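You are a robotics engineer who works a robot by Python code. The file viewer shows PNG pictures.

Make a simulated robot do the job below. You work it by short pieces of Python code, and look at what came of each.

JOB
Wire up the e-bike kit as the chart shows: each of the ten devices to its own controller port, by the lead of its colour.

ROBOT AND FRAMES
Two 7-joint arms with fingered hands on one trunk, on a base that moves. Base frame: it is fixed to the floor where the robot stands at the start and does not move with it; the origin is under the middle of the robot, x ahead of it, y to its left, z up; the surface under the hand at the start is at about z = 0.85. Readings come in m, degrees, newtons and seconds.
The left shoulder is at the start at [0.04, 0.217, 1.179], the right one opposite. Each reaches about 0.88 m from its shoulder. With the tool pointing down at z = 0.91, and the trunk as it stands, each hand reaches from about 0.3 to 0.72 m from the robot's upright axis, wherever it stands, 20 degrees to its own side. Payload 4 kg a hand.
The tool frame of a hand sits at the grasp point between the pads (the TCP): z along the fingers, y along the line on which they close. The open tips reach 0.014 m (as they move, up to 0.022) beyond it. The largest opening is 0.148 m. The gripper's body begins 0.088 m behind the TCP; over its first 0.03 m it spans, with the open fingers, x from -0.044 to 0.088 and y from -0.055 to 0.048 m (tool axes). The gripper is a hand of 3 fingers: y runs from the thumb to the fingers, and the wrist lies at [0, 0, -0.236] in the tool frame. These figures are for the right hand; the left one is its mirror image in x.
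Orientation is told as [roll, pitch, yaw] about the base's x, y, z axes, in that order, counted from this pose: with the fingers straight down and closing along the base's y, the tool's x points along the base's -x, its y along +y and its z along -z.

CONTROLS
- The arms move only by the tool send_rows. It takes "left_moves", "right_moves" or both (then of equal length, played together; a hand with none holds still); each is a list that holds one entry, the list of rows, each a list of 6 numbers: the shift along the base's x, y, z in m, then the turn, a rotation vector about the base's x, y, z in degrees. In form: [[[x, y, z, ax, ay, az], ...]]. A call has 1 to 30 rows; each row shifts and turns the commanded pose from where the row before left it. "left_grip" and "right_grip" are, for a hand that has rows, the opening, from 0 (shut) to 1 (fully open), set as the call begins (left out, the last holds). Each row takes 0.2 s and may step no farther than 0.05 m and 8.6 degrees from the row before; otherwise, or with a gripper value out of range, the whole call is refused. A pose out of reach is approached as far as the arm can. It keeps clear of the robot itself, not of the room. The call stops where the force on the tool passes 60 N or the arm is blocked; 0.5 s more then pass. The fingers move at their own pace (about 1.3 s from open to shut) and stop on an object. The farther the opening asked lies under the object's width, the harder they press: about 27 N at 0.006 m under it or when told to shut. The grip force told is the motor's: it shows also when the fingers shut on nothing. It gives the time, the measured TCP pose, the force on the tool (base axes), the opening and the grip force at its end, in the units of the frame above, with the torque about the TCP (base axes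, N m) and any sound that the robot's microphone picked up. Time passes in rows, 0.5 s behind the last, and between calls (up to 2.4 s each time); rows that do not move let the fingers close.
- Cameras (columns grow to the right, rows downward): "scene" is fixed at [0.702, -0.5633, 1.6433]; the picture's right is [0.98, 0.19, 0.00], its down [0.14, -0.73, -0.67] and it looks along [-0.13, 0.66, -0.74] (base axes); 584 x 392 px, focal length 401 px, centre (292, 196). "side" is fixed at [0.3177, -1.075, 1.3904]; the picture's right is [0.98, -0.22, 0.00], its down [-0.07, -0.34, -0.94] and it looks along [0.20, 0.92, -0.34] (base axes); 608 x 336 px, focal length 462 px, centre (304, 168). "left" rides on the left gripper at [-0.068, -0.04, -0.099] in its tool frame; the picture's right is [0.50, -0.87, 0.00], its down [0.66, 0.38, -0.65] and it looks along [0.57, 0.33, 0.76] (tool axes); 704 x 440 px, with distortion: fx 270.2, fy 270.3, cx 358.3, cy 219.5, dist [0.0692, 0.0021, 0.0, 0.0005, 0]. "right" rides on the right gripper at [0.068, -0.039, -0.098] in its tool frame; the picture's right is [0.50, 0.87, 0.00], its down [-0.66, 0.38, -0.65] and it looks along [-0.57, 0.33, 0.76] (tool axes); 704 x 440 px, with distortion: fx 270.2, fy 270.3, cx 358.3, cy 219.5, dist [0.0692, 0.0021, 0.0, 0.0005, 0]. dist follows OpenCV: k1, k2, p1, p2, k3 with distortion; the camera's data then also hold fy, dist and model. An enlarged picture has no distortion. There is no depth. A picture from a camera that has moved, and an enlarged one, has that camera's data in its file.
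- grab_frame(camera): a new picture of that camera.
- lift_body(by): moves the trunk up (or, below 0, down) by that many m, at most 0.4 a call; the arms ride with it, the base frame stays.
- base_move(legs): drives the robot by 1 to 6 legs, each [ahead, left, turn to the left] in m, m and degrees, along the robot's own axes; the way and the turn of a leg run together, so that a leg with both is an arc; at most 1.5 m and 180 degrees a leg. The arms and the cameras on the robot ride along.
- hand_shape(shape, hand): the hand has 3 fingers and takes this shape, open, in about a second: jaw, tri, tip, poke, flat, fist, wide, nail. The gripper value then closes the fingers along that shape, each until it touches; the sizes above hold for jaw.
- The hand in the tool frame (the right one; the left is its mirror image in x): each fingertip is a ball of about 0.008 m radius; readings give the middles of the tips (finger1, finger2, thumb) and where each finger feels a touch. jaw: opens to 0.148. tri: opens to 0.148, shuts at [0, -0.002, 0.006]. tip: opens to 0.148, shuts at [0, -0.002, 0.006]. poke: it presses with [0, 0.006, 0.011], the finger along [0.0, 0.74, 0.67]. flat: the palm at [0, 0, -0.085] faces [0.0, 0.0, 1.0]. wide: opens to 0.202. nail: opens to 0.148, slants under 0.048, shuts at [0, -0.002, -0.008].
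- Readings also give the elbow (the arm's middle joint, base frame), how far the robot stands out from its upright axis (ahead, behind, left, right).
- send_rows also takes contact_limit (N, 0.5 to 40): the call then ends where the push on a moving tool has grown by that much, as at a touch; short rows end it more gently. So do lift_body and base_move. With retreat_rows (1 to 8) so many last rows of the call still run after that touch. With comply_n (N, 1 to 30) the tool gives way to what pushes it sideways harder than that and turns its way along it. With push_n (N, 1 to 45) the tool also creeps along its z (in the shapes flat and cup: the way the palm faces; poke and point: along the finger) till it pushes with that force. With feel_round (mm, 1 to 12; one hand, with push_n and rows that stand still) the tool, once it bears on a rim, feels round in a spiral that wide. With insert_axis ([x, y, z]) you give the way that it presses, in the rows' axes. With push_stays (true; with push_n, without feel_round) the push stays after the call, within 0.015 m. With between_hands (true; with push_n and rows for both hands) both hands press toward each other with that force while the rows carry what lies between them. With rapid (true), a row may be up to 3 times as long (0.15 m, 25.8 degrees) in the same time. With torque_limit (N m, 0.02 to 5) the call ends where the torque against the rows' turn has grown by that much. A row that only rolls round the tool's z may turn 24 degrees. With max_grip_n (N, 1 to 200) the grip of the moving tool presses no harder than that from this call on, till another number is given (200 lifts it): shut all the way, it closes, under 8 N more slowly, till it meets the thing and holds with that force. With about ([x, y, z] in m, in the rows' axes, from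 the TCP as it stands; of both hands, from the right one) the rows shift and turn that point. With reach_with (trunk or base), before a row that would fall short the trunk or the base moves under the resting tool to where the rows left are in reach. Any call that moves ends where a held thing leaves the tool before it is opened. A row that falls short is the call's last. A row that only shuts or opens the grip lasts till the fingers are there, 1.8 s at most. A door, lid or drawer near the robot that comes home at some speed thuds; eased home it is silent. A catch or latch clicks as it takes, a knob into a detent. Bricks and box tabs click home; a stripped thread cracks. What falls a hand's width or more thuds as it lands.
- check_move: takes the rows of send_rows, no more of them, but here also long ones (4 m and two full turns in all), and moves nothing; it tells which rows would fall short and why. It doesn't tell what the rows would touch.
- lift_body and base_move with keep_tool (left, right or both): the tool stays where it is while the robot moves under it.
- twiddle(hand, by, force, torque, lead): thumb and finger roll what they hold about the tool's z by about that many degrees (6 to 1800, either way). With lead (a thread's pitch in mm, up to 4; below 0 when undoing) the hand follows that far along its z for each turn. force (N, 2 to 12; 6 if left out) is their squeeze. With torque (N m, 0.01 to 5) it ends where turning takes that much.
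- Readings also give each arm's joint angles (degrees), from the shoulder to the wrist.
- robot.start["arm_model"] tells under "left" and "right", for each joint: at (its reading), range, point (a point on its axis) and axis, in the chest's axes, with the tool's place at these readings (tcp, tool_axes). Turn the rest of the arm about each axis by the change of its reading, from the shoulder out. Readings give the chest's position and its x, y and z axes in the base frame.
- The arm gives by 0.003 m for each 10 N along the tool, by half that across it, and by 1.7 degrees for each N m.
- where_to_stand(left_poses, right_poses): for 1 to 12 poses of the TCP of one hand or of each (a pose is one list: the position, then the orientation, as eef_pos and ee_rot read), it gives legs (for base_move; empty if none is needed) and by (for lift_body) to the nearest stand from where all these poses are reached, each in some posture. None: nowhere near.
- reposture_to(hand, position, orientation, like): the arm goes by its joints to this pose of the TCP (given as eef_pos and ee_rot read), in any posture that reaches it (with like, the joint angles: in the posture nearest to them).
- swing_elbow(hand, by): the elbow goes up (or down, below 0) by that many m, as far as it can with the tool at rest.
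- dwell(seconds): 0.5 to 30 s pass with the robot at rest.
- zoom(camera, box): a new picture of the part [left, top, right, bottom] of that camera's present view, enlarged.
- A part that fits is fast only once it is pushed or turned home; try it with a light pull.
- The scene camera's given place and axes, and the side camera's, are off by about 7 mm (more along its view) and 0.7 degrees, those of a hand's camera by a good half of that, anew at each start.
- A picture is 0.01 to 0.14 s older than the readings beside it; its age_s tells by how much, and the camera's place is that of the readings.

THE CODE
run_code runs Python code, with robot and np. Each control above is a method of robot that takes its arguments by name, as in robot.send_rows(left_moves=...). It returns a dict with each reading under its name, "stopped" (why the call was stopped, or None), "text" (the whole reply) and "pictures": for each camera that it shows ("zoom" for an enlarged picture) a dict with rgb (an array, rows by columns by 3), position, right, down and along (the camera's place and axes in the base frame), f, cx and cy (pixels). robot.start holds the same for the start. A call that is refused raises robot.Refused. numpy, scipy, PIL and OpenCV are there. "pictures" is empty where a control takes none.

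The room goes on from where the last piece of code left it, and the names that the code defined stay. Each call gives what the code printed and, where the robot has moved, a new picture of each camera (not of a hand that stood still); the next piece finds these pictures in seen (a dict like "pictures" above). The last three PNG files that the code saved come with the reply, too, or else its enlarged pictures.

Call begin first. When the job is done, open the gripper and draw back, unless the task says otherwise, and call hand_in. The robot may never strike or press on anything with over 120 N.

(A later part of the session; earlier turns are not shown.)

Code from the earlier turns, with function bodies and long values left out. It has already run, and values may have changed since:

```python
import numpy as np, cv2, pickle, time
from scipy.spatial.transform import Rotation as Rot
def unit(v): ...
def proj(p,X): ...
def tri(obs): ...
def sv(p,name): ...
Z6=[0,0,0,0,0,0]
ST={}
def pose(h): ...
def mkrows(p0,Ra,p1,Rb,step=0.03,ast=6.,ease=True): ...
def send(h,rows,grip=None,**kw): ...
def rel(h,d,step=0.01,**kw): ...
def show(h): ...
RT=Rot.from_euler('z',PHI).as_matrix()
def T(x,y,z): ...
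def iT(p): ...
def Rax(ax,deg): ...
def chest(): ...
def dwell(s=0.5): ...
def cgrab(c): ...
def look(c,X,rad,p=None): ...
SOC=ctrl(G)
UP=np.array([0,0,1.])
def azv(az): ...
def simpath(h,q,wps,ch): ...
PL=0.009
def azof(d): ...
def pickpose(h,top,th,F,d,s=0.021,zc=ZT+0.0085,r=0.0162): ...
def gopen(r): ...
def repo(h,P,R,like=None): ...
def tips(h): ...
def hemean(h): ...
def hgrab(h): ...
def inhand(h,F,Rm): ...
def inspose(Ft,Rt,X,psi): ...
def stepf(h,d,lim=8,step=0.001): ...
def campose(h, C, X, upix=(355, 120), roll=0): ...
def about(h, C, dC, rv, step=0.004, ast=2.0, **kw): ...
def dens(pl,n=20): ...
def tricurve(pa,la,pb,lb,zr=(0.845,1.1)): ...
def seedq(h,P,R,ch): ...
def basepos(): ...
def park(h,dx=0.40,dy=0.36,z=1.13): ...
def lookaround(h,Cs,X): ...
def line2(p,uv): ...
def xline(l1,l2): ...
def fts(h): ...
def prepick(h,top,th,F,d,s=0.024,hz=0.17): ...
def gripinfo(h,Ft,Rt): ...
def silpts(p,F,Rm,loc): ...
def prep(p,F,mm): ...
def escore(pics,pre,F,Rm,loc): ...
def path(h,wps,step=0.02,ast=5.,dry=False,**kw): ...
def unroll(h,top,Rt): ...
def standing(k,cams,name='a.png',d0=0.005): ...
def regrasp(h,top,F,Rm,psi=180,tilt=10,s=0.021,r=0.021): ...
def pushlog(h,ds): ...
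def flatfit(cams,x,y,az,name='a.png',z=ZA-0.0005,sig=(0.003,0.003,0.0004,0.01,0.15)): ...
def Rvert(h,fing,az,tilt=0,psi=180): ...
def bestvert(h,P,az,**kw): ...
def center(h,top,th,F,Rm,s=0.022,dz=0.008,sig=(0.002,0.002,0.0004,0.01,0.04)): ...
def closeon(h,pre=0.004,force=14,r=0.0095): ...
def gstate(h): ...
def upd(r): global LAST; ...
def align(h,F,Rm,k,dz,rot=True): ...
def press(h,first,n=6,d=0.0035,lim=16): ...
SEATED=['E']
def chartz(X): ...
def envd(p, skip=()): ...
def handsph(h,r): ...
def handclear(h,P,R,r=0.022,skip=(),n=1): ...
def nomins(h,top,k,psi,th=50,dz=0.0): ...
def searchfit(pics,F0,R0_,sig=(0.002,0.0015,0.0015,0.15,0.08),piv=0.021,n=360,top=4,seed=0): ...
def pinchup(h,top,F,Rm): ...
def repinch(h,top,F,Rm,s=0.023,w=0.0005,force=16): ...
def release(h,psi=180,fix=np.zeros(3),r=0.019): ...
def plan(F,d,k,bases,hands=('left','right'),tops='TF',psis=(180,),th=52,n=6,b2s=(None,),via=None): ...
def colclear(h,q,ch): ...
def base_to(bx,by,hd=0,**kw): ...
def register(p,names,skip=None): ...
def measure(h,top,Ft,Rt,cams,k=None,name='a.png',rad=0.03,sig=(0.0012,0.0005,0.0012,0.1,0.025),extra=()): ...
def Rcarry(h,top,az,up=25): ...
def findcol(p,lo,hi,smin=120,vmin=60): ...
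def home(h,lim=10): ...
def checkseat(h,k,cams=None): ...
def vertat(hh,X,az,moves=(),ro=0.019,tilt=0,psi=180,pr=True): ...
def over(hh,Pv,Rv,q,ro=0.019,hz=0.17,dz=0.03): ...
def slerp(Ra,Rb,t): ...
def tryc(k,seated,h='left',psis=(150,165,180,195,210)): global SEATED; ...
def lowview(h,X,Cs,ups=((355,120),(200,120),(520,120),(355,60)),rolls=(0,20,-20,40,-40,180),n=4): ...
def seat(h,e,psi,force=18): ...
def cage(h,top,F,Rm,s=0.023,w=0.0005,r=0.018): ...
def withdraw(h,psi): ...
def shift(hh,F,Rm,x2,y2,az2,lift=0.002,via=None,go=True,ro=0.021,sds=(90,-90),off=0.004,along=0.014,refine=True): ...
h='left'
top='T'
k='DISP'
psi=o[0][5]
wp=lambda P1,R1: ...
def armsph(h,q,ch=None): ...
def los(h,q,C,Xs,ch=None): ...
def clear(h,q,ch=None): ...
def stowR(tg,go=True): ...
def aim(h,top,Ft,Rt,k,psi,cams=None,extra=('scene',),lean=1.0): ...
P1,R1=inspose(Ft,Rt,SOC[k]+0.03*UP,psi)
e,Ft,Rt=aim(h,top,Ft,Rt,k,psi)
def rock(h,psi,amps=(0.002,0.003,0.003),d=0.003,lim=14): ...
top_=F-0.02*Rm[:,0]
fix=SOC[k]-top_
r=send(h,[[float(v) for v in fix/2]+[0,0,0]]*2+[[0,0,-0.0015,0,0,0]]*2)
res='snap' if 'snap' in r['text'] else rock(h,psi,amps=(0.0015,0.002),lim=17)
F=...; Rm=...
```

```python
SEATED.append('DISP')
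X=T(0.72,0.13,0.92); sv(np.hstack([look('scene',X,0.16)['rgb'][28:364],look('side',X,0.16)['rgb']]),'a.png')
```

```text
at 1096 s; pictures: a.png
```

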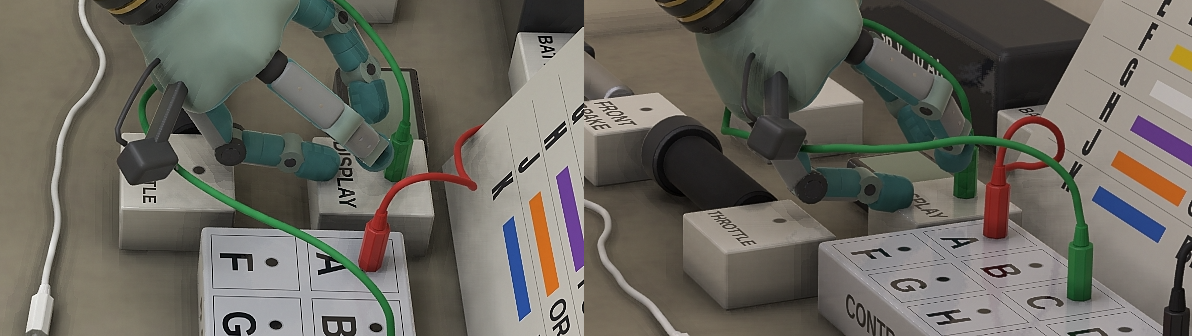

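```python
r=rel(h,0.05*UP+T(-0.005,0,0),step=0.006,contact_limit=2.0); dwell()
sv(np.hstack([look('scene',X,0.16)['rgb'][28:364],look('side',X,0.16)['rgb']]),'a.png')
```

```text
STOPPED: stopped in row 9 (left hand): the force on the tool changed by as much as was asked; the commanded pose now lies on the row's line, as far along as the tool got
at 1099 s; pictures: scene, left, side, a.png
```

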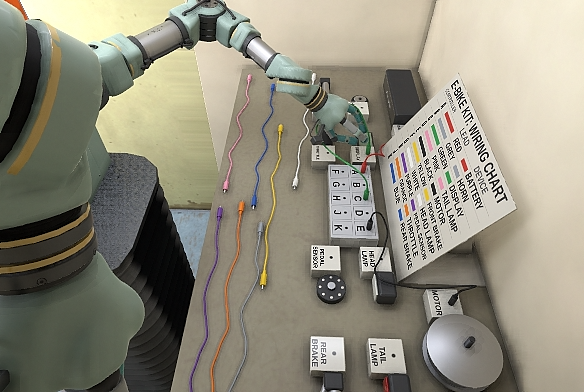

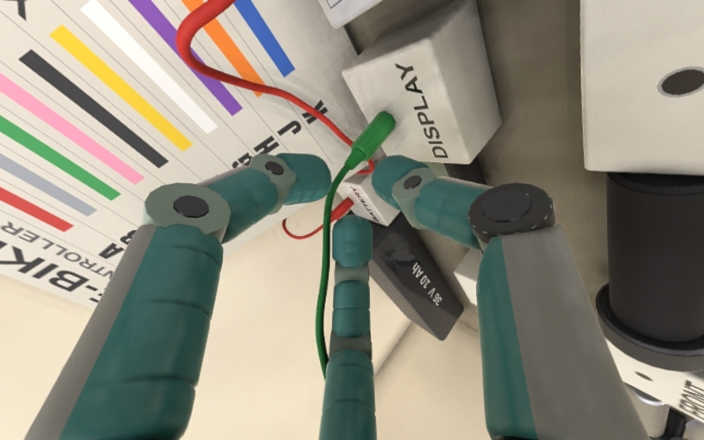

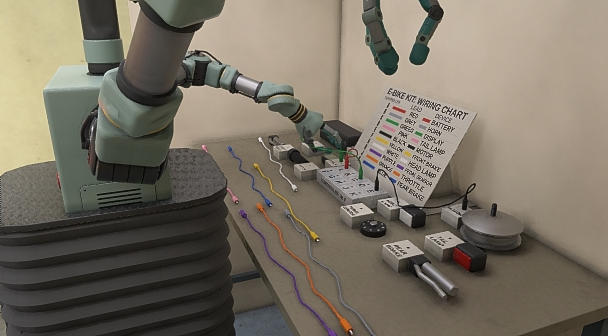

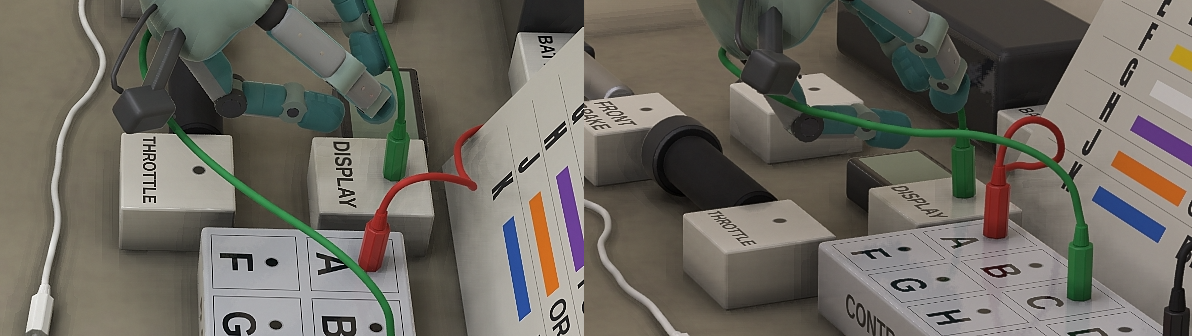

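```python
print(dwell()[h+'_mean force'],iT(pose(h)[0]))
P,R=pose(h); print(iT(R[:,2]))
P2=P+T(-0.008,-0.008,-0.003); R2=Rax(azv(90),25)@R; print(iT(R2[:,2]),handclear(h,P2,R2,0.012))
send(h,[Z6]*2,grip=gopen(0.012))
print(path(h,[(P2,R2)],step=0.005,ast=2.5,contact_limit=2.5)); dwell(1.0)
sv(np.hstack([look('scene',X,0.2)['rgb'][28:364],look('side',X,0.2)['rgb']]),'a.png')
```

```text
[0.41, -0.8, -0.53] [0.751  0.1666 0.9474]
[ 0.7302 -0.0002 -0.6833]
[ 0.373  -0.0002 -0.9278] (0.0245, 'f1tip', 'plugDISP')
sim [ 104.   47. -119.   80. -107.   65. -163.] 0.0001 9 (0.163, 'cableA')
True
at 1104 s; pictures: scene, left, side, a.png
```

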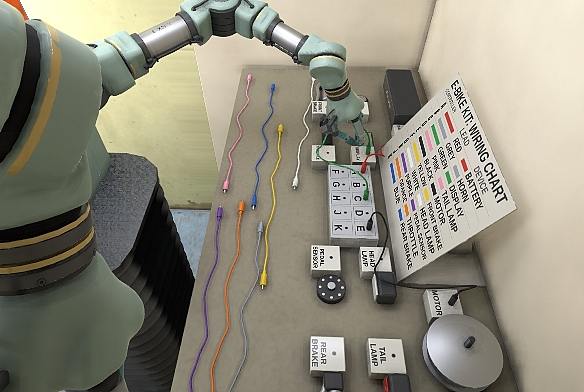

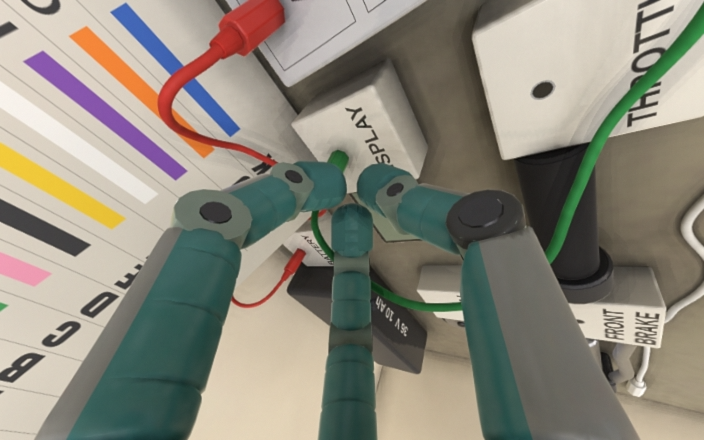

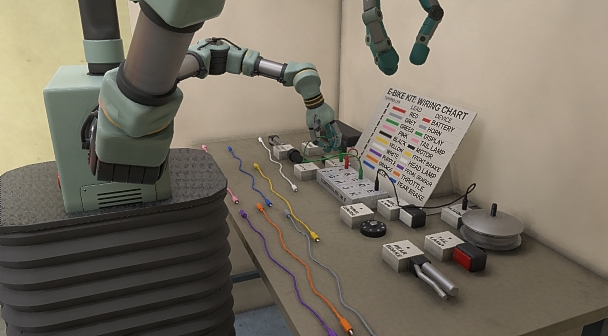

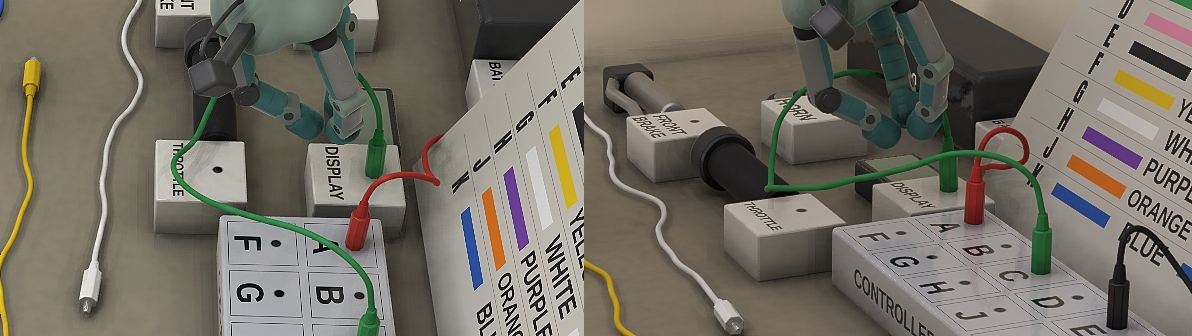

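```python
r=rel(h,T(-0.005,-0.02,0.008),step=0.005,contact_limit=2.5); dwell(2.0)
r=rel(h,T(-0.01,-0.005,0.04),step=0.008,contact_limit=2.5); dwell(1.0)
sv(np.hstack([look('scene',X,0.2)['rgb'][28:364],look('side',X,0.2)['rgb']]),'a.png')
```

```text
at 1111 s; pictures: scene, left, side, a.png
```

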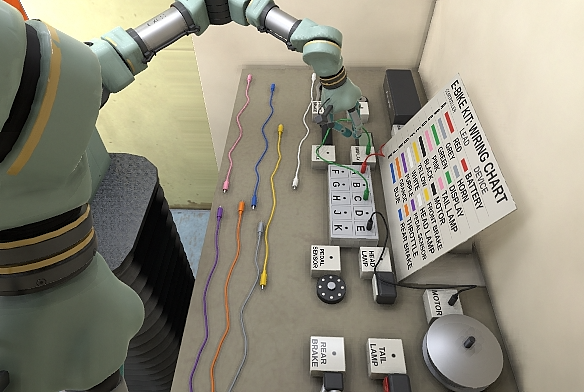

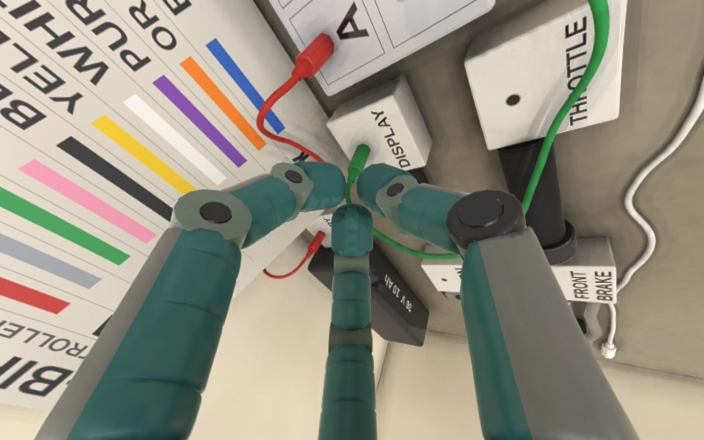

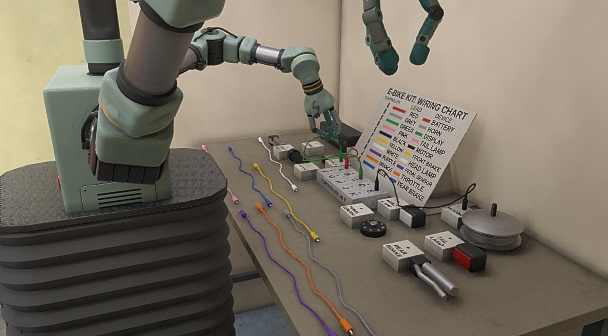

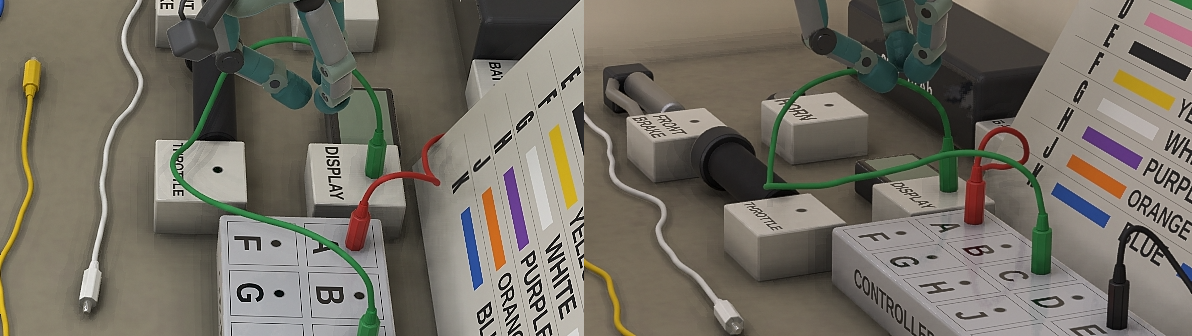

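```python
r=rel(h,T(-0.05,0.03,0.08),step=0.02); dwell(1.0)
from scipy.sparse.csgraph import shortest_path
from scipy.ndimage import distance_transform_edt
HUE={'green':(50,72,110,40),'red':(172,6,130,50),'yellow':(18,32,130,90),'orange':(7,17,140,90),'blue':(103,120,130,50),'purple':(128,148,110,40),'pink':(160,176,50,100)}
def cmask(p,col):
    lo,hi,s,v=HUE[col]; return findcol(p,lo,hi,s,v)
def carve(col,pics,box,res=0.002):
    g=np.stack(np.meshgrid(*[np.arange(a,b,res) for a,b in box],indexing='ij'),-1).reshape(-1,3); W=g@RT.T; ok=np.arange(len(W))
    for p in pics:
        m=cmask(p,col); uv=np.round(proj(p,W[ok])).astype(int); H_,W_=m.shape
        ins=(uv[:,0]>=0)&(uv[:,0]<W_)&(uv[:,1]>=0)&(uv[:,1]<H_); k_=np.zeros(len(ok),bool); k_[ins]=m[uv[ins,1],uv[ins,0]]; ok=ok[k_]
    return g[ok]
pa=look('scene',X,0.2); pb=look('side',X,0.2)
sv(np.hstack([pa['rgb'],cv2.copyMakeBorder(pb['rgb'],0,56,0,0,0)]),'a.png')
G=carve('green',[pa,pb],[(0.6,0.86),(-0.03,0.3),(0.88,1.02)])
for y in np.arange(-0.02,0.3,0.02):
    s_=G[np.abs(G[:,1]-y)<0.0021]
    for grp in (s_[s_[:,0]<0.71],s_[s_[:,0]>=0.71]):
        if len(grp): print(round(y,2),grp.mean(0).round(3),grp.std(0).round(3),len(grp))
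```

```text
-0.02 [ 0.675 -0.018  1.018] [0.001 0.    0.   ] 2
-0.02 [ 0.755 -0.02   0.918] [0.002 0.002 0.009] 165
0.0 [ 0.695 -0.     0.996] [0.002 0.002 0.003] 14
0.0 [ 0.761 -0.     0.913] [0.005 0.002 0.02 ] 293
0.02 [0.707 0.02  0.973] [0.001 0.002 0.002] 13
0.02 [0.747 0.02  0.926] [0.025 0.002 0.039] 81
0.04 [0.683 0.04  0.976] [0.029 0.002 0.029] 33
0.04 [0.718 0.04  0.95 ] [0.004 0.002 0.003] 47
0.06 [0.678 0.06  0.955] [0.013 0.002 0.025] 42
0.06 [0.728 0.059 0.928] [0.002 0.001 0.002] 21
0.08 [0.661 0.08  0.958] [0.006 0.002 0.033] 29
0.1 [0.654 0.1   0.95 ] [0.004 0.002 0.033] 26
0.12 [0.651 0.12  0.95 ] [0.01  0.002 0.033] 23
0.12 [0.772 0.12  0.928] [0.003 0.002 0.001] 37
0.14 [0.649 0.14  0.94 ] [0.012 0.002 0.029] 30
0.14 [0.774 0.14  0.917] [0.003 0.002 0.005] 63
0.16 [0.657 0.16  0.935] [0.01  0.002 0.03 ] 37
0.16 [0.78  0.16  0.906] [0.003 0.002 0.012] 274
0.18 [0.664 0.18  0.931] [0.008 0.002 0.027] 59
0.18 [0.784 0.18  0.904] [0.006 0.002 0.022] 208
0.2 [0.671 0.2   0.929] [0.007 0.002 0.018] 100
0.2 [0.766 0.2   0.931] [0.021 0.002 0.035] 58
0.22 [0.688 0.22  0.941] [0.01  0.002 0.012] 128
0.22 [0.733 0.22  0.944] [0.029 0.002 0.028] 56
0.24 [0.69  0.24  0.929] [0.005 0.002 0.006] 50
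0.24 [0.793 0.239 0.88 ] [0.001 0.001 0.   ] 4
0.26 [0.694 0.26  0.915] [0.002 0.002 0.003] 24
0.28 [0.701 0.28  0.904] [0.001 0.002 0.002] 16
at 1113 s; pictures: scene, left, side, a.png
```

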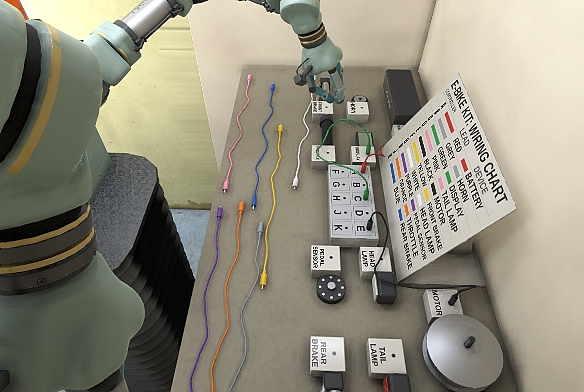

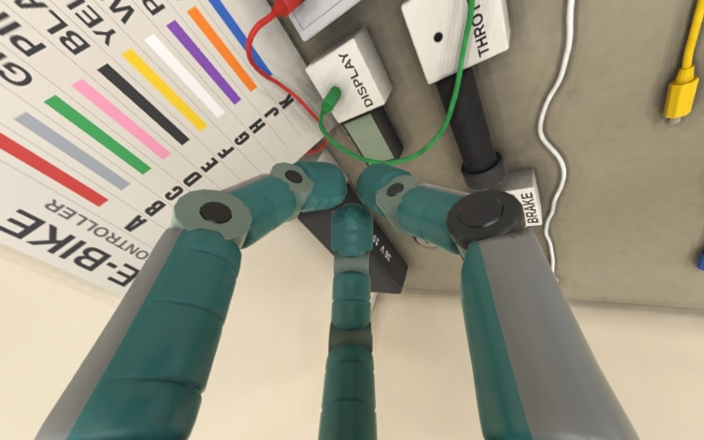

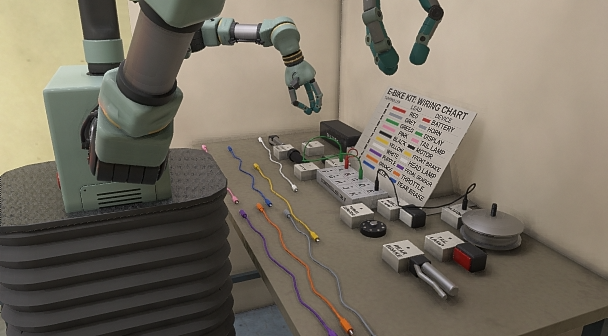

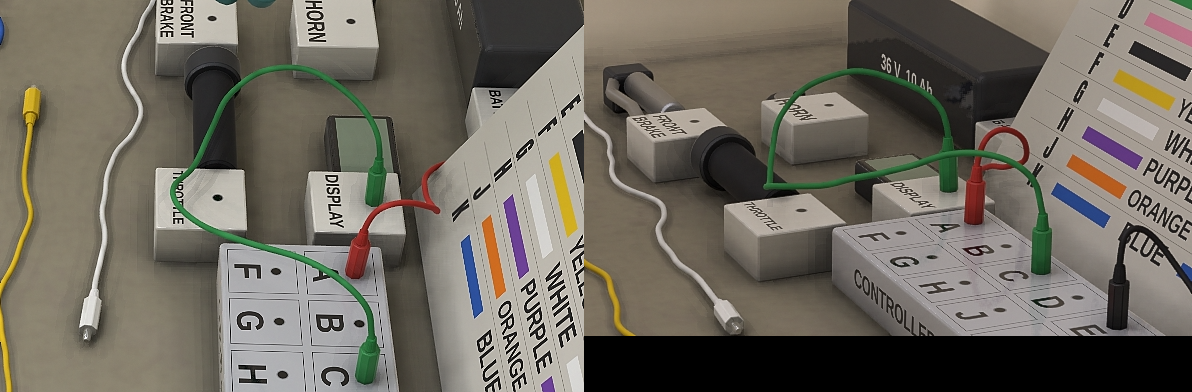

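```python
Xc,e_=tri([(pa,(172,195)),(pb,(184,187))]); print(iT(Xc),e_)
Pv,Rv,q=vertat('left',T(0.65,0.115,0.903),110,[T(0.02,0,0.08)],ro=0.019)
for sd in (90,-90):
  for fing in 'TFG':
    Rv_=Rvert('left',fing,110+sd); Pv_=T(0.65,0.115,0.909); q_=seedq('left',Pv_,Rv_,chest())
    if q_ is None: continue
    w_=[(T(0.655,0.11,1.0),Rv_),(T(0.70,0.10,1.07),Rax(azv(90),-15)@Rv_),(T(0.78,0.09,1.09),Rax(azv(90),-32)@Rv_),(T(0.87,0.09,1.05),Rax(azv(90),-48)@Rv_)]
    o,w,mm,_=simpath('left',q_,w_,chest()); print(fing,sd,q_.round(0),o[-1],w,mm,handclear('left',Pv_,Rv_,0.019),handclear('left',*w_[-1],0.025))
```

```text
[0.6384 0.135  0.9152] [0.0013, 0.0013]
('F', -90, (0.0097, 'f2tip', 'ctrl')) [  88.   47.  -94.   85. -122.  102.  -93.] (0.142, 'cableA')
T 90 [  96.   46. -107.   84. -112.   93. -150.] [  97.   38.  -98.   71. -131.   58. -130.] 0.0001 16 (0.0071, 'f2tip', 'ctrl') (0.0357, 'f2tip', 'chart')
F 90 [  83.   47.  -85.   84. -129.  108.   83.] [  86.   38.  -78.   71. -143.   69.  100.] 0.0001 21 (0.0071, 'f1tip', 'ctrl') (0.0357, 'f1tip', 'chart')
G 90 [  84.   47.  -87.   84. -128.  107.  -36.] [  87.   38.  -79.   71. -143.   69.  -19.] 0.0001 21 (0.0071, 'Ttip', 'ctrl') (0.0357, 'Ttip', 'chart')
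T -90 [  87.   47.  -93.   84. -123.  103.   26.] [  89.   38.  -84.   71. -140.   66.   43.] 0.0001 24 (0.0088, 'Ttip', 'ctrl') (0.0348, 'Ttip', 'chart')
F -90 [  88.   47.  -94.   84. -122.  102.  -94.] [  90.   38.  -85.   71. -139.   65.  -76.] 0.0001 25 (0.0088, 'f2tip', 'ctrl') (0.0348, 'f2tip', 'chart')
G -90 [  86.   47.  -91.   84. -125.  104.  145.] [  86.   37.  -77.   71. -144.   70.  160.] 0.0001 12 (0.0088, 'f1tip', 'ctrl') (0.0348, 'f1tip', 'chart')
at 1113 s; pictures: none, as the robot has not moved
```

```python
hh='left'
Rv=Rvert(hh,'G',200); Pv=T(0.645,0.113,0.913); q=seedq(hh,Pv,Rv,chest())
over(hh,Pv,Rv,q,ro=0.022,hz=0.15,dz=0.045)
pl=cgrab(hh); pa=look('scene',T(0.66,0.11,0.92),0.12); pb=look('side',T(0.66,0.11,0.92),0.12)
G=carve('green',[pl,pa,pb],[(0.61,0.74),(0.04,0.2),(0.89,0.96)],res=0.0012)
for y in np.arange(0.05,0.2,0.012):
    grp=G[np.abs(G[:,1]-y)<0.002]
    if len(grp): print(round(y,3),grp.mean(0).round(3),grp.std(0).round(3),len(grp))
print(iT(tips(hh)))
sv(np.hstack([pa['rgb'][28:364],pb['rgb']]),'a.png')
```

```text
sim [  92.   47.  -92.   86. -124.  110.  -36.] 0.0 40 (0.181, 'cableA')
0.05 [0.693 0.05  0.949] [0.002 0.001 0.001] 42
0.062 [0.681 0.062 0.943] [0.002 0.001 0.001] 34
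0.074 [0.669 0.074 0.938] [0.001 0.001 0.001] 31
0.098 [0.649 0.1   0.926] [0.001 0.    0.   ] 2
0.11 [0.645 0.11  0.924] [0.001 0.001 0.001] 22
0.122 [0.641 0.122 0.921] [0.001 0.001 0.001] 24
0.134 [0.64  0.132 0.917] [0.001 0.    0.001] 4
0.146 [0.642 0.145 0.916] [0.001 0.001 0.003] 48
0.158 [0.646 0.158 0.911] [0.002 0.001 0.002] 27
0.17 [0.652 0.17  0.906] [0.002 0.001 0.003] 65
0.182 [0.655 0.181 0.901] [0.001 0.001 0.002] 23
[[0.6471 0.1346 0.954 ]
 [0.6242 0.105  0.9541]
 [0.6607 0.0989 0.9542]]
at 1120 s; pictures: scene, left, side, a.png
```

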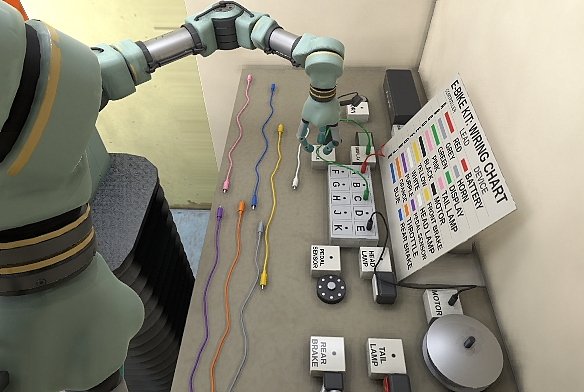

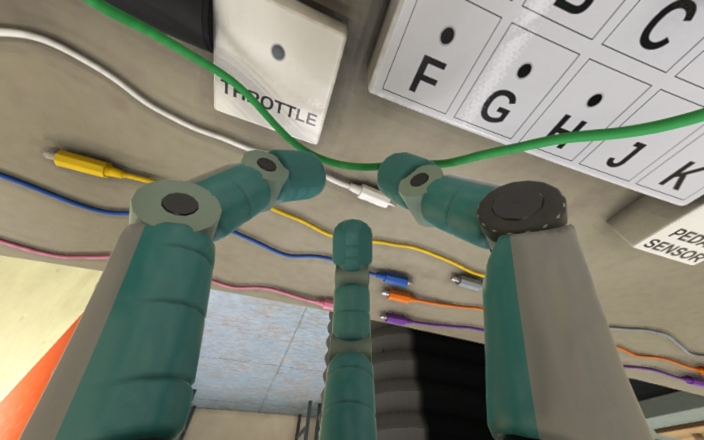

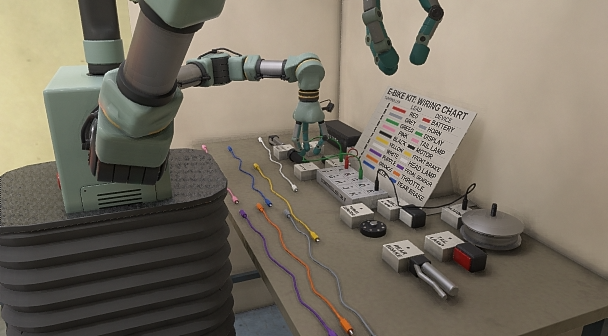

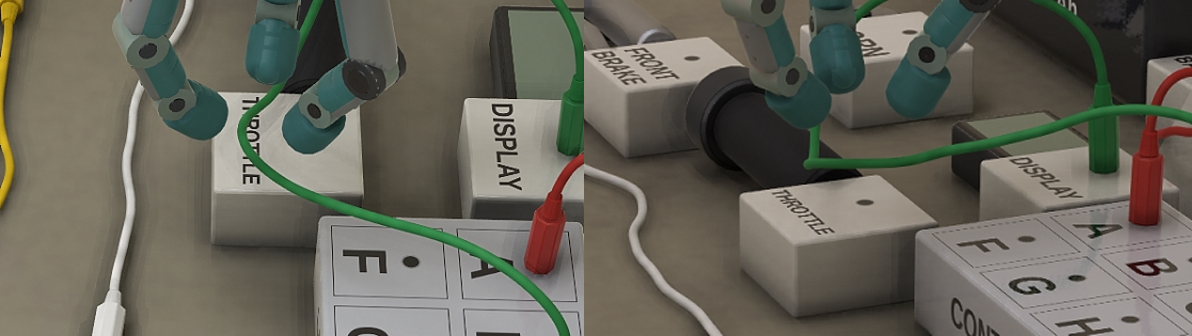

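```python
send(hh,[[float(v) for v in T(0.0035,0.001,0)]+[0,0,0]]*2,grip=gopen(0.026))
r=rel(hh,[0,0,-0.045],step=0.006,contact_limit=2.5); print(iT(tips(hh)))
r=send(hh,[[float(v) for v in T(-0.002,0,0)]+[0,0,0]]*2+[Z6]*3,grip=gopen(0.0088),max_grip_n=6); gstate(hh)
assert path(hh,[(T(0.655,0.11,0.99),Rv),(T(0.685,0.105,1.045),Rax(azv(90),-12)@Rv)],step=0.008,ast=3,contact_limit=2.5); dwell()
sv(np.hstack([look('scene',T(0.72,0.11,0.98),0.22)['rgb'][28:364],look('side',T(0.72,0.11,0.98),0.22)['rgb']]),'a.png')
```

```text
[[0.6565 0.1423 0.9087]
 [0.6266 0.1074 0.9089]
 [0.6709 0.0982 0.9089]]
1124.7 gf 0.0 gap 0.0 [[-0.008, 0.0047, 0.0066], [0.0082, 0.0046, 0.0077], [0.0004, -0.0068, 0.0064]] None
sim [ 101.   47.  -90.   87. -125.  108.  -34.] 0.0 39 (0.214, 'cableA')
at 1132 s; pictures: scene, left, side, a.png
```

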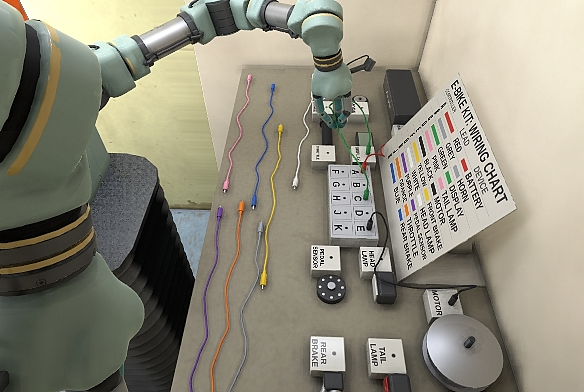

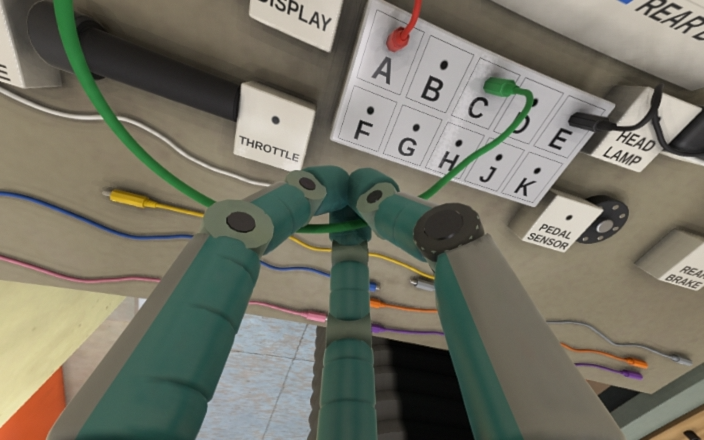

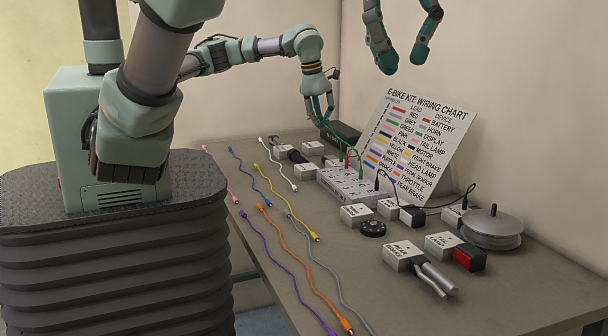

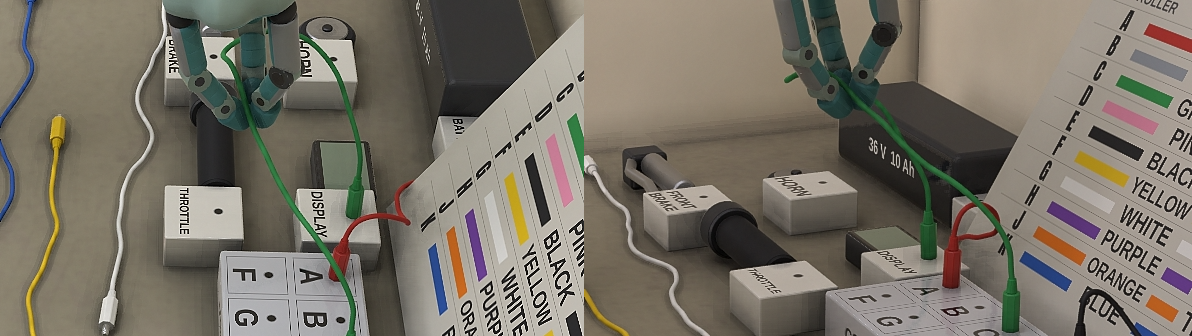

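```python
assert path(hh,[(T(0.73,0.10,1.07),Rax(azv(90),-22)@Rv),(T(0.80,0.095,1.072),Rax(azv(90),-35)@Rv),(T(0.868,0.095,1.035),Rax(azv(90),-45)@Rv)],step=0.008,ast=3,contact_limit=2.5); dwell(1.0)
print(handclear(hh,*pose(hh),0.025))
sv(np.hstack([look('scene',T(0.8,0.11,0.98),0.22)['rgb'][28:364],look('side',T(0.8,0.11,0.98),0.22)['rgb']]),'a.png')
```

```text
sim [  88.   37.  -82.   69. -138.   68.  -21.] 0.0 26 (0.173, 'cableA')
(0.0282, 'Ttip', 'chart')
at 1145 s; pictures: scene, left, side, a.png
```

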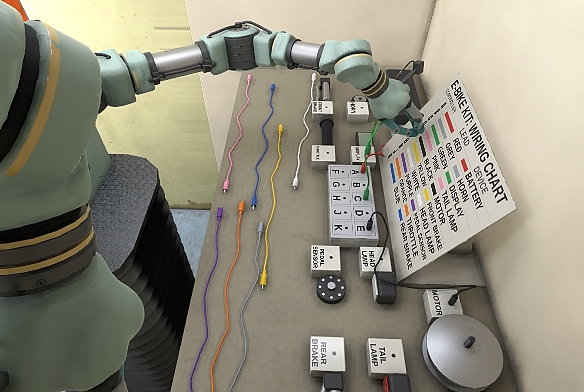

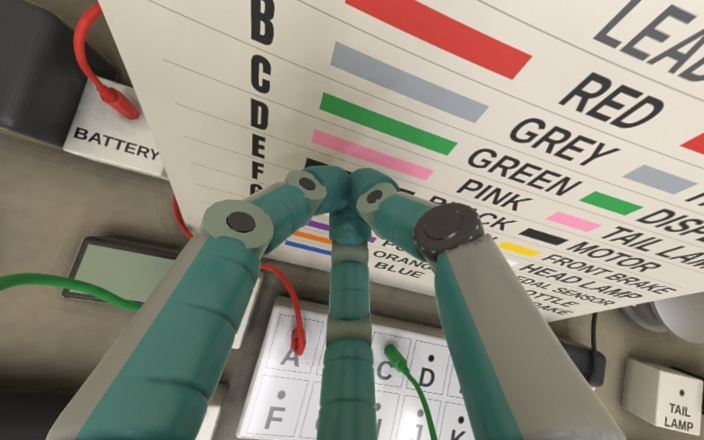

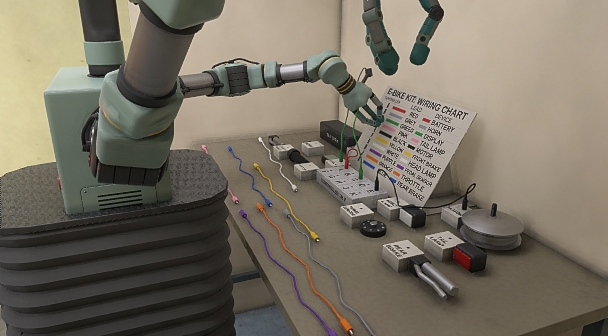

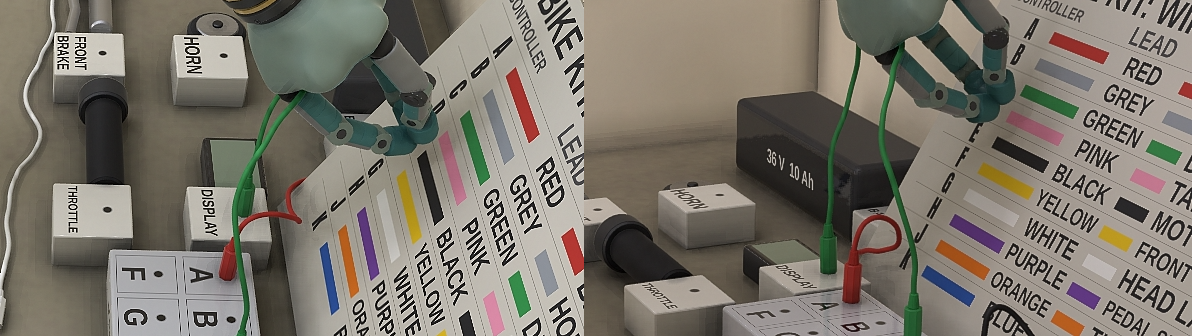

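```python
R2=Rax(azv(90),-100)@Rv; print(iT(R2[:,2]))
w_=[(T(0.885,0.095,1.06),Rax(azv(90),-70)@Rv),(T(0.922,0.095,1.088),R2)]
for P_,R_ in w_: print(handclear(hh,P_,R_,0.009,n=2))
assert path(hh,w_,step=0.006,ast=3,contact_limit=2.5); dwell(3.0); show(hh)
sv(np.hstack([look('scene',T(0.8,0.11,0.98),0.22)['rgb'][28:364],look('side',T(0.8,0.11,0.98),0.22)['rgb']]),'a.png')
```

```text
[ 0.9848 -0.      0.1736]
[(0.0303, 'f1tip', 'chart'), (0.032, 'f2tip', 'chart')]
[(0.0086, 'f1k1', 'chart'), (0.0092, 'f1tip', 'chart')]
sim [  65.   38.  -64.   86. -163.   48.   38.] 0.3376 1 (0.099, 'cableA')
NOT MOVED left hand would fall short: row 2, 3 (row 2: joint 5 at its end (1 is at the shoulder); short by 0.026 m and 18.0 degrees; another posture of the arm reaches the last pose; with reach_with the robot looks for a place from which the rows are in reach)
left fingertips at the last pose, as now bent (base frame): [[0.902, 0.25, 1.09], [0.904, 0.241, 1.082], [0.903, 0.239, 1.093]]
Traceback (most recent call last):
  File "code156", line 4, in <module>
    assert path(hh,w_,step=0.006,ast=3,contact_limit=2.5); dwell(3.0); show(hh)
           ~~~~^^^^^^^^^^^^^^^^^^^^^^^^^^^^^^^^^^^^^^^^^^
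AssertionError
at 1148 s; pictures: scene, side
```

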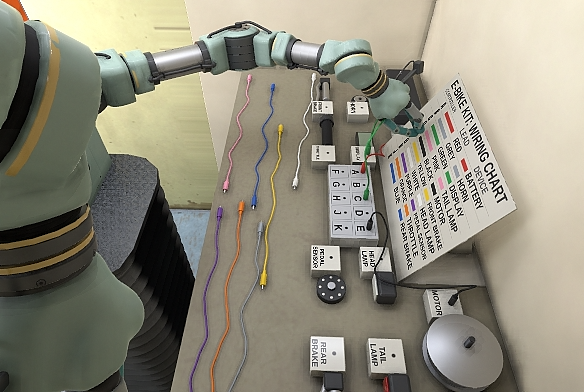

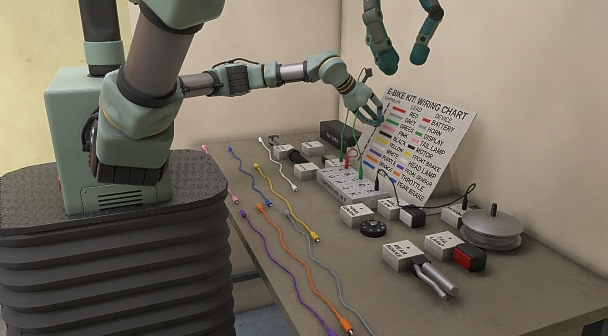

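```python
c=[]; q0=np.array(ST[hh+'_joint angles'])
for pit in (60,70,80,90):
  for yaw in (0,-15,-30,-45):
    for px in (0.82,0.835,0.85):
      for pz in (1.06,1.08,1.1):
        R2=Rax(UP,yaw)@Rax(azv(90),-pit)@Rv; P2=T(px,0.11,pz)+0.085*R2[:,2]
        hc=handclear(hh,P2,R2,0.009)
        if hc[0]<0.008: continue
        o,w,mm,_=simpath(hh,q0,[(P2,R2)],chest())
        if w>0.002 or mm<4: continue
        c.append((px-0.3*pz,pit,yaw,px,pz,hc,mm,o[-1],P2,R2))
c.sort(key=lambda t:-t[0])
for t in c[:8]: print(*t[1:8])
P,R=pose(hh); print(iT(P-0.085*R[:,2]))
```

```text
80 -45 0.85 1.08 (0.0094, 'f2k1', 'chart') 24 [  75.   27.  -47.   26.  -70.   62. -135.]
90 -45 0.85 1.08 (0.0156, 'f2k1', 'chart') 21 [  73.   25.  -39.   23.  -64.   64. -147.]
60 -45 0.85 1.1 (0.0114, 'f2k1', 'chart') 17 [  86.   24.  -62.   19.  -85.   71. -124.]
70 -45 0.85 1.1 (0.0145, 'f2k1', 'chart') 25 [  81.   27.  -55.   27.  -78.   64. -125.]
80 -30 0.85 1.1 (0.0092, 'f2tip', 'chart') 25 [ 72.  35. -54.  51. -78.  32. -96.]
80 -45 0.85 1.1 (0.0193, 'f2k1', 'chart') 27 [  76.   28.  -47.   29.  -71.   61. -132.]
90 -30 0.85 1.1 (0.0161, 'f2tip', 'chart') 23 [  66.   33.  -45.   51.  -64.   29. -114.]
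90 -45 0.85 1.1 (0.0255, 'f2k1', 'chart') 25 [  73.   26.  -39.   27.  -65.   62. -142.]
[0.8088 0.0966 1.0948]
at 1148 s; pictures: none, as the robot has not moved
```

```python
R2=Rax(UP,-36)@Rax(azv(90),-88)@Rv; P2=T(0.85,0.11,1.088)+0.085*R2[:,2]; P,R=pose(hh)
Rmid=Rax(UP,-28)@Rax(azv(90),-62)@Rv; Pmid=T(0.825,0.105,1.095)+0.085*Rmid[:,2]
print(handclear(hh,P2,R2,0.009),handclear(hh,Pmid,Rmid,0.009))
assert path(hh,[(Pmid,Rmid),(P2,R2)],step=0.006,ast=3,contact_limit=2.5); dwell(3.0); show(hh)
sv(np.hstack([look('scene',T(0.8,0.11,0.98),0.22)['rgb'][28:364],look('side',T(0.8,0.11,0.98),0.22)['rgb']]),'a.png')
```

```text
(0.0124, 'f2tip', 'chart') (0.0207, 'f2tip', 'chart')
sim [  67.   29.  -38.   43.  -70.   43. -123.] 0.0 30 (0.079, 'cableDISP')
left p [0.899, 0.2071, 1.0839] rpy [-87.9, -39.9, 61.6] F [-0.1, -0.4, -0.4] gap 0.0 gf 5.8 q [65.0, 29.4, -34.5, 45.4, -74.2, 43.6, -121.2] elb [0.4142, 0.2514, 1.0633]
at 1158 s; pictures: scene, left, side, a.png
```

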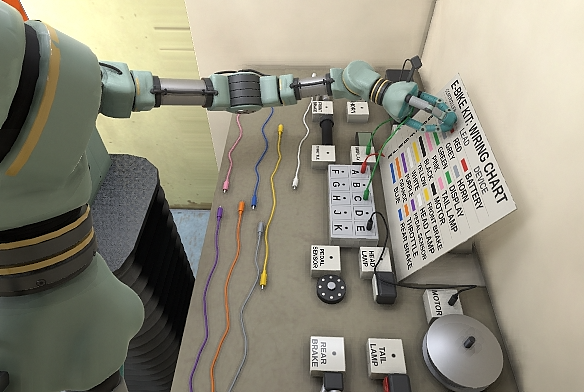

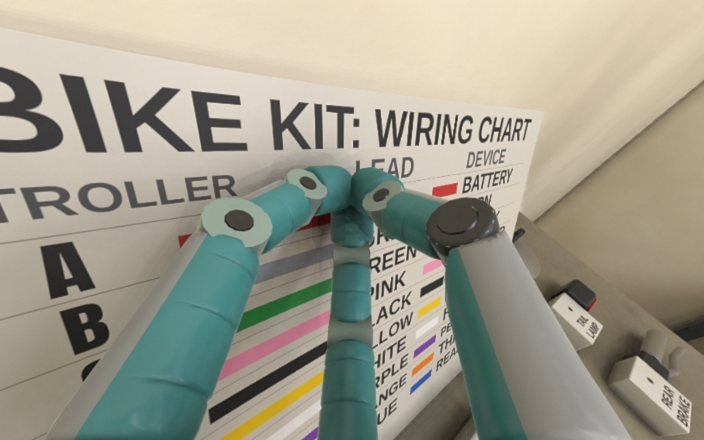

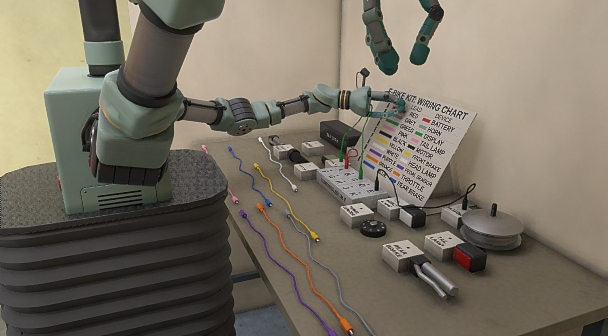

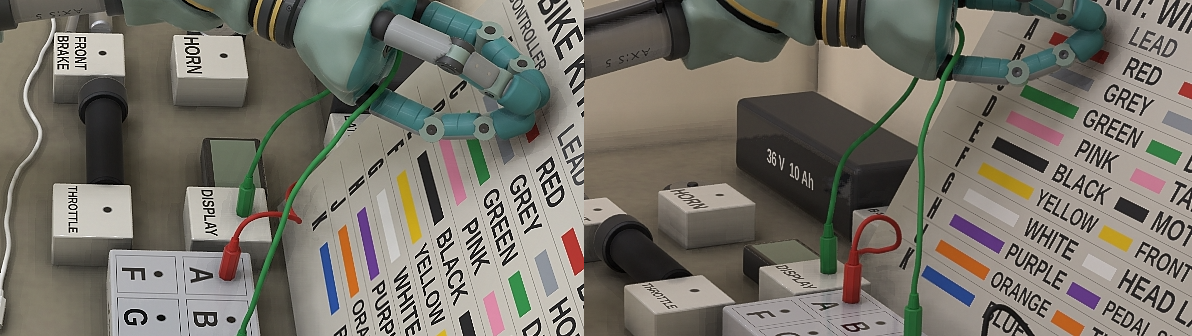

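```python
P,R=pose(hh); z_=R[:,2]
rel(hh,-0.035*z_,step=0.007,contact_limit=2.5)
print(handclear(hh,*pose(hh),0.04))
send(hh,[Z6]*3,grip=gopen(0.04))
assert path(hh,[(P-0.15*z_-0.005*UP,R)],step=0.008,contact_limit=2.5); dwell(3.0)
sv(np.hstack([look('scene',T(0.8,0.11,0.98),0.22)['rgb'][28:364],look('side',T(0.8,0.11,0.98),0.22)['rgb']]),'a.png')
```

```text
(0.0242, 'f2tip', 'chart')
sim [  47.   51.  -28.   75.  -70.   40. -110.] 0.0001 62 (0.079, 'table')
at 1173 s; pictures: scene, left, side, a.png
```

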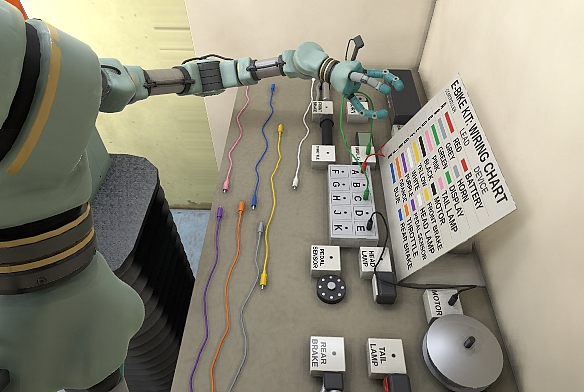

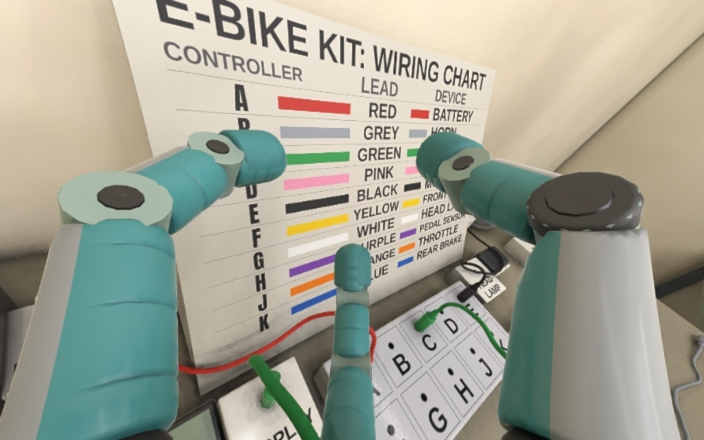

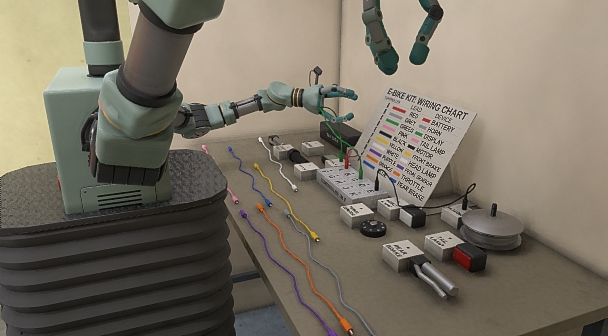

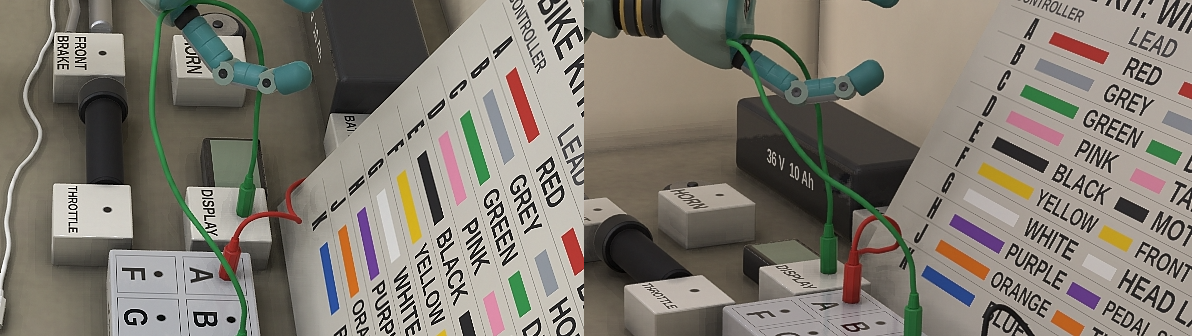

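```python
P,R=pose(hh); z_=R[:,2]
Pf=T(0.848,0.11,1.088)+0.085*z_
print(handclear(hh,Pf,R,0.03),handclear(hh,Pf-0.03*z_-0.02*UP,R,0.03))
send(hh,[Z6]*2,grip=gopen(0.03))
assert path(hh,[(Pf-0.008*z_,R)],step=0.008,contact_limit=2.5); dwell(3.0)
sv(np.hstack([look('scene',T(0.8,0.11,0.98),0.22)['rgb'][28:364],look('side',T(0.8,0.11,0.98),0.22)['rgb']]),'a.png')
```

```text
(0.0057, 'f2tip', 'chart') (0.0172, 'f2tip', 'chart')
sim [  64.   30.  -35.   47.  -74.   44. -121.] 0.0001 45 (0.076, 'cableDISP')
at 1184 s; pictures: scene, left, side, a.png
```

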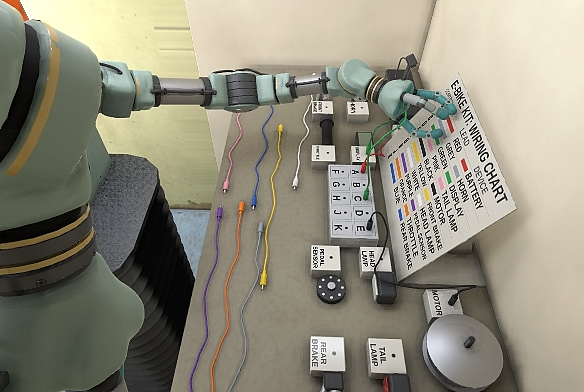

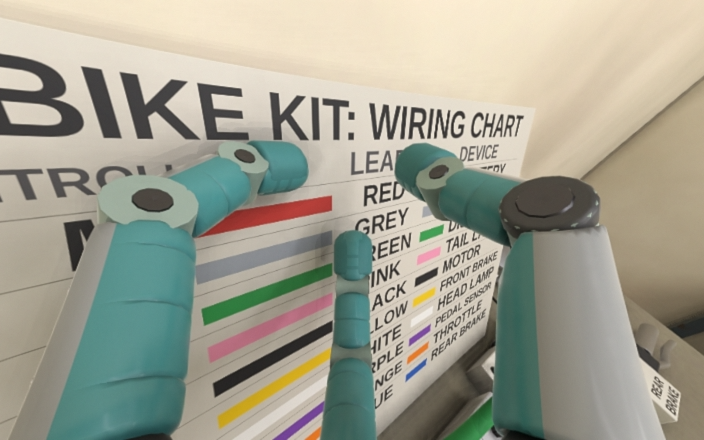

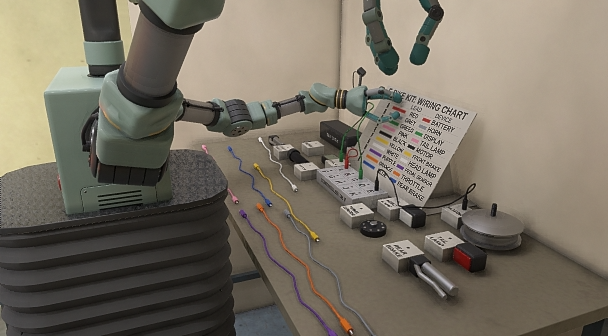

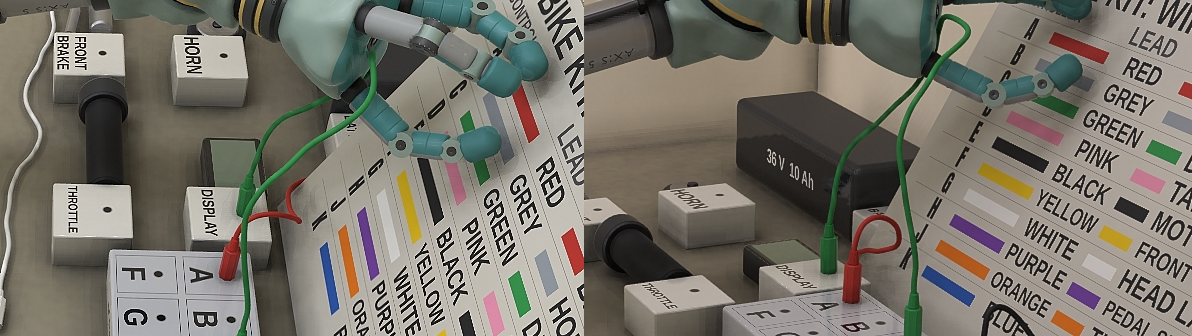

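```python
rel(hh,-0.03*z_,step=0.01); dwell(6.0)
sv(np.hstack([look('scene',T(0.8,0.11,0.98),0.22)['rgb'][28:364],look('side',T(0.8,0.11,0.98),0.22)['rgb']]),'a.png')
```

```text
at 1191 s; pictures: scene, left, side, a.png
```

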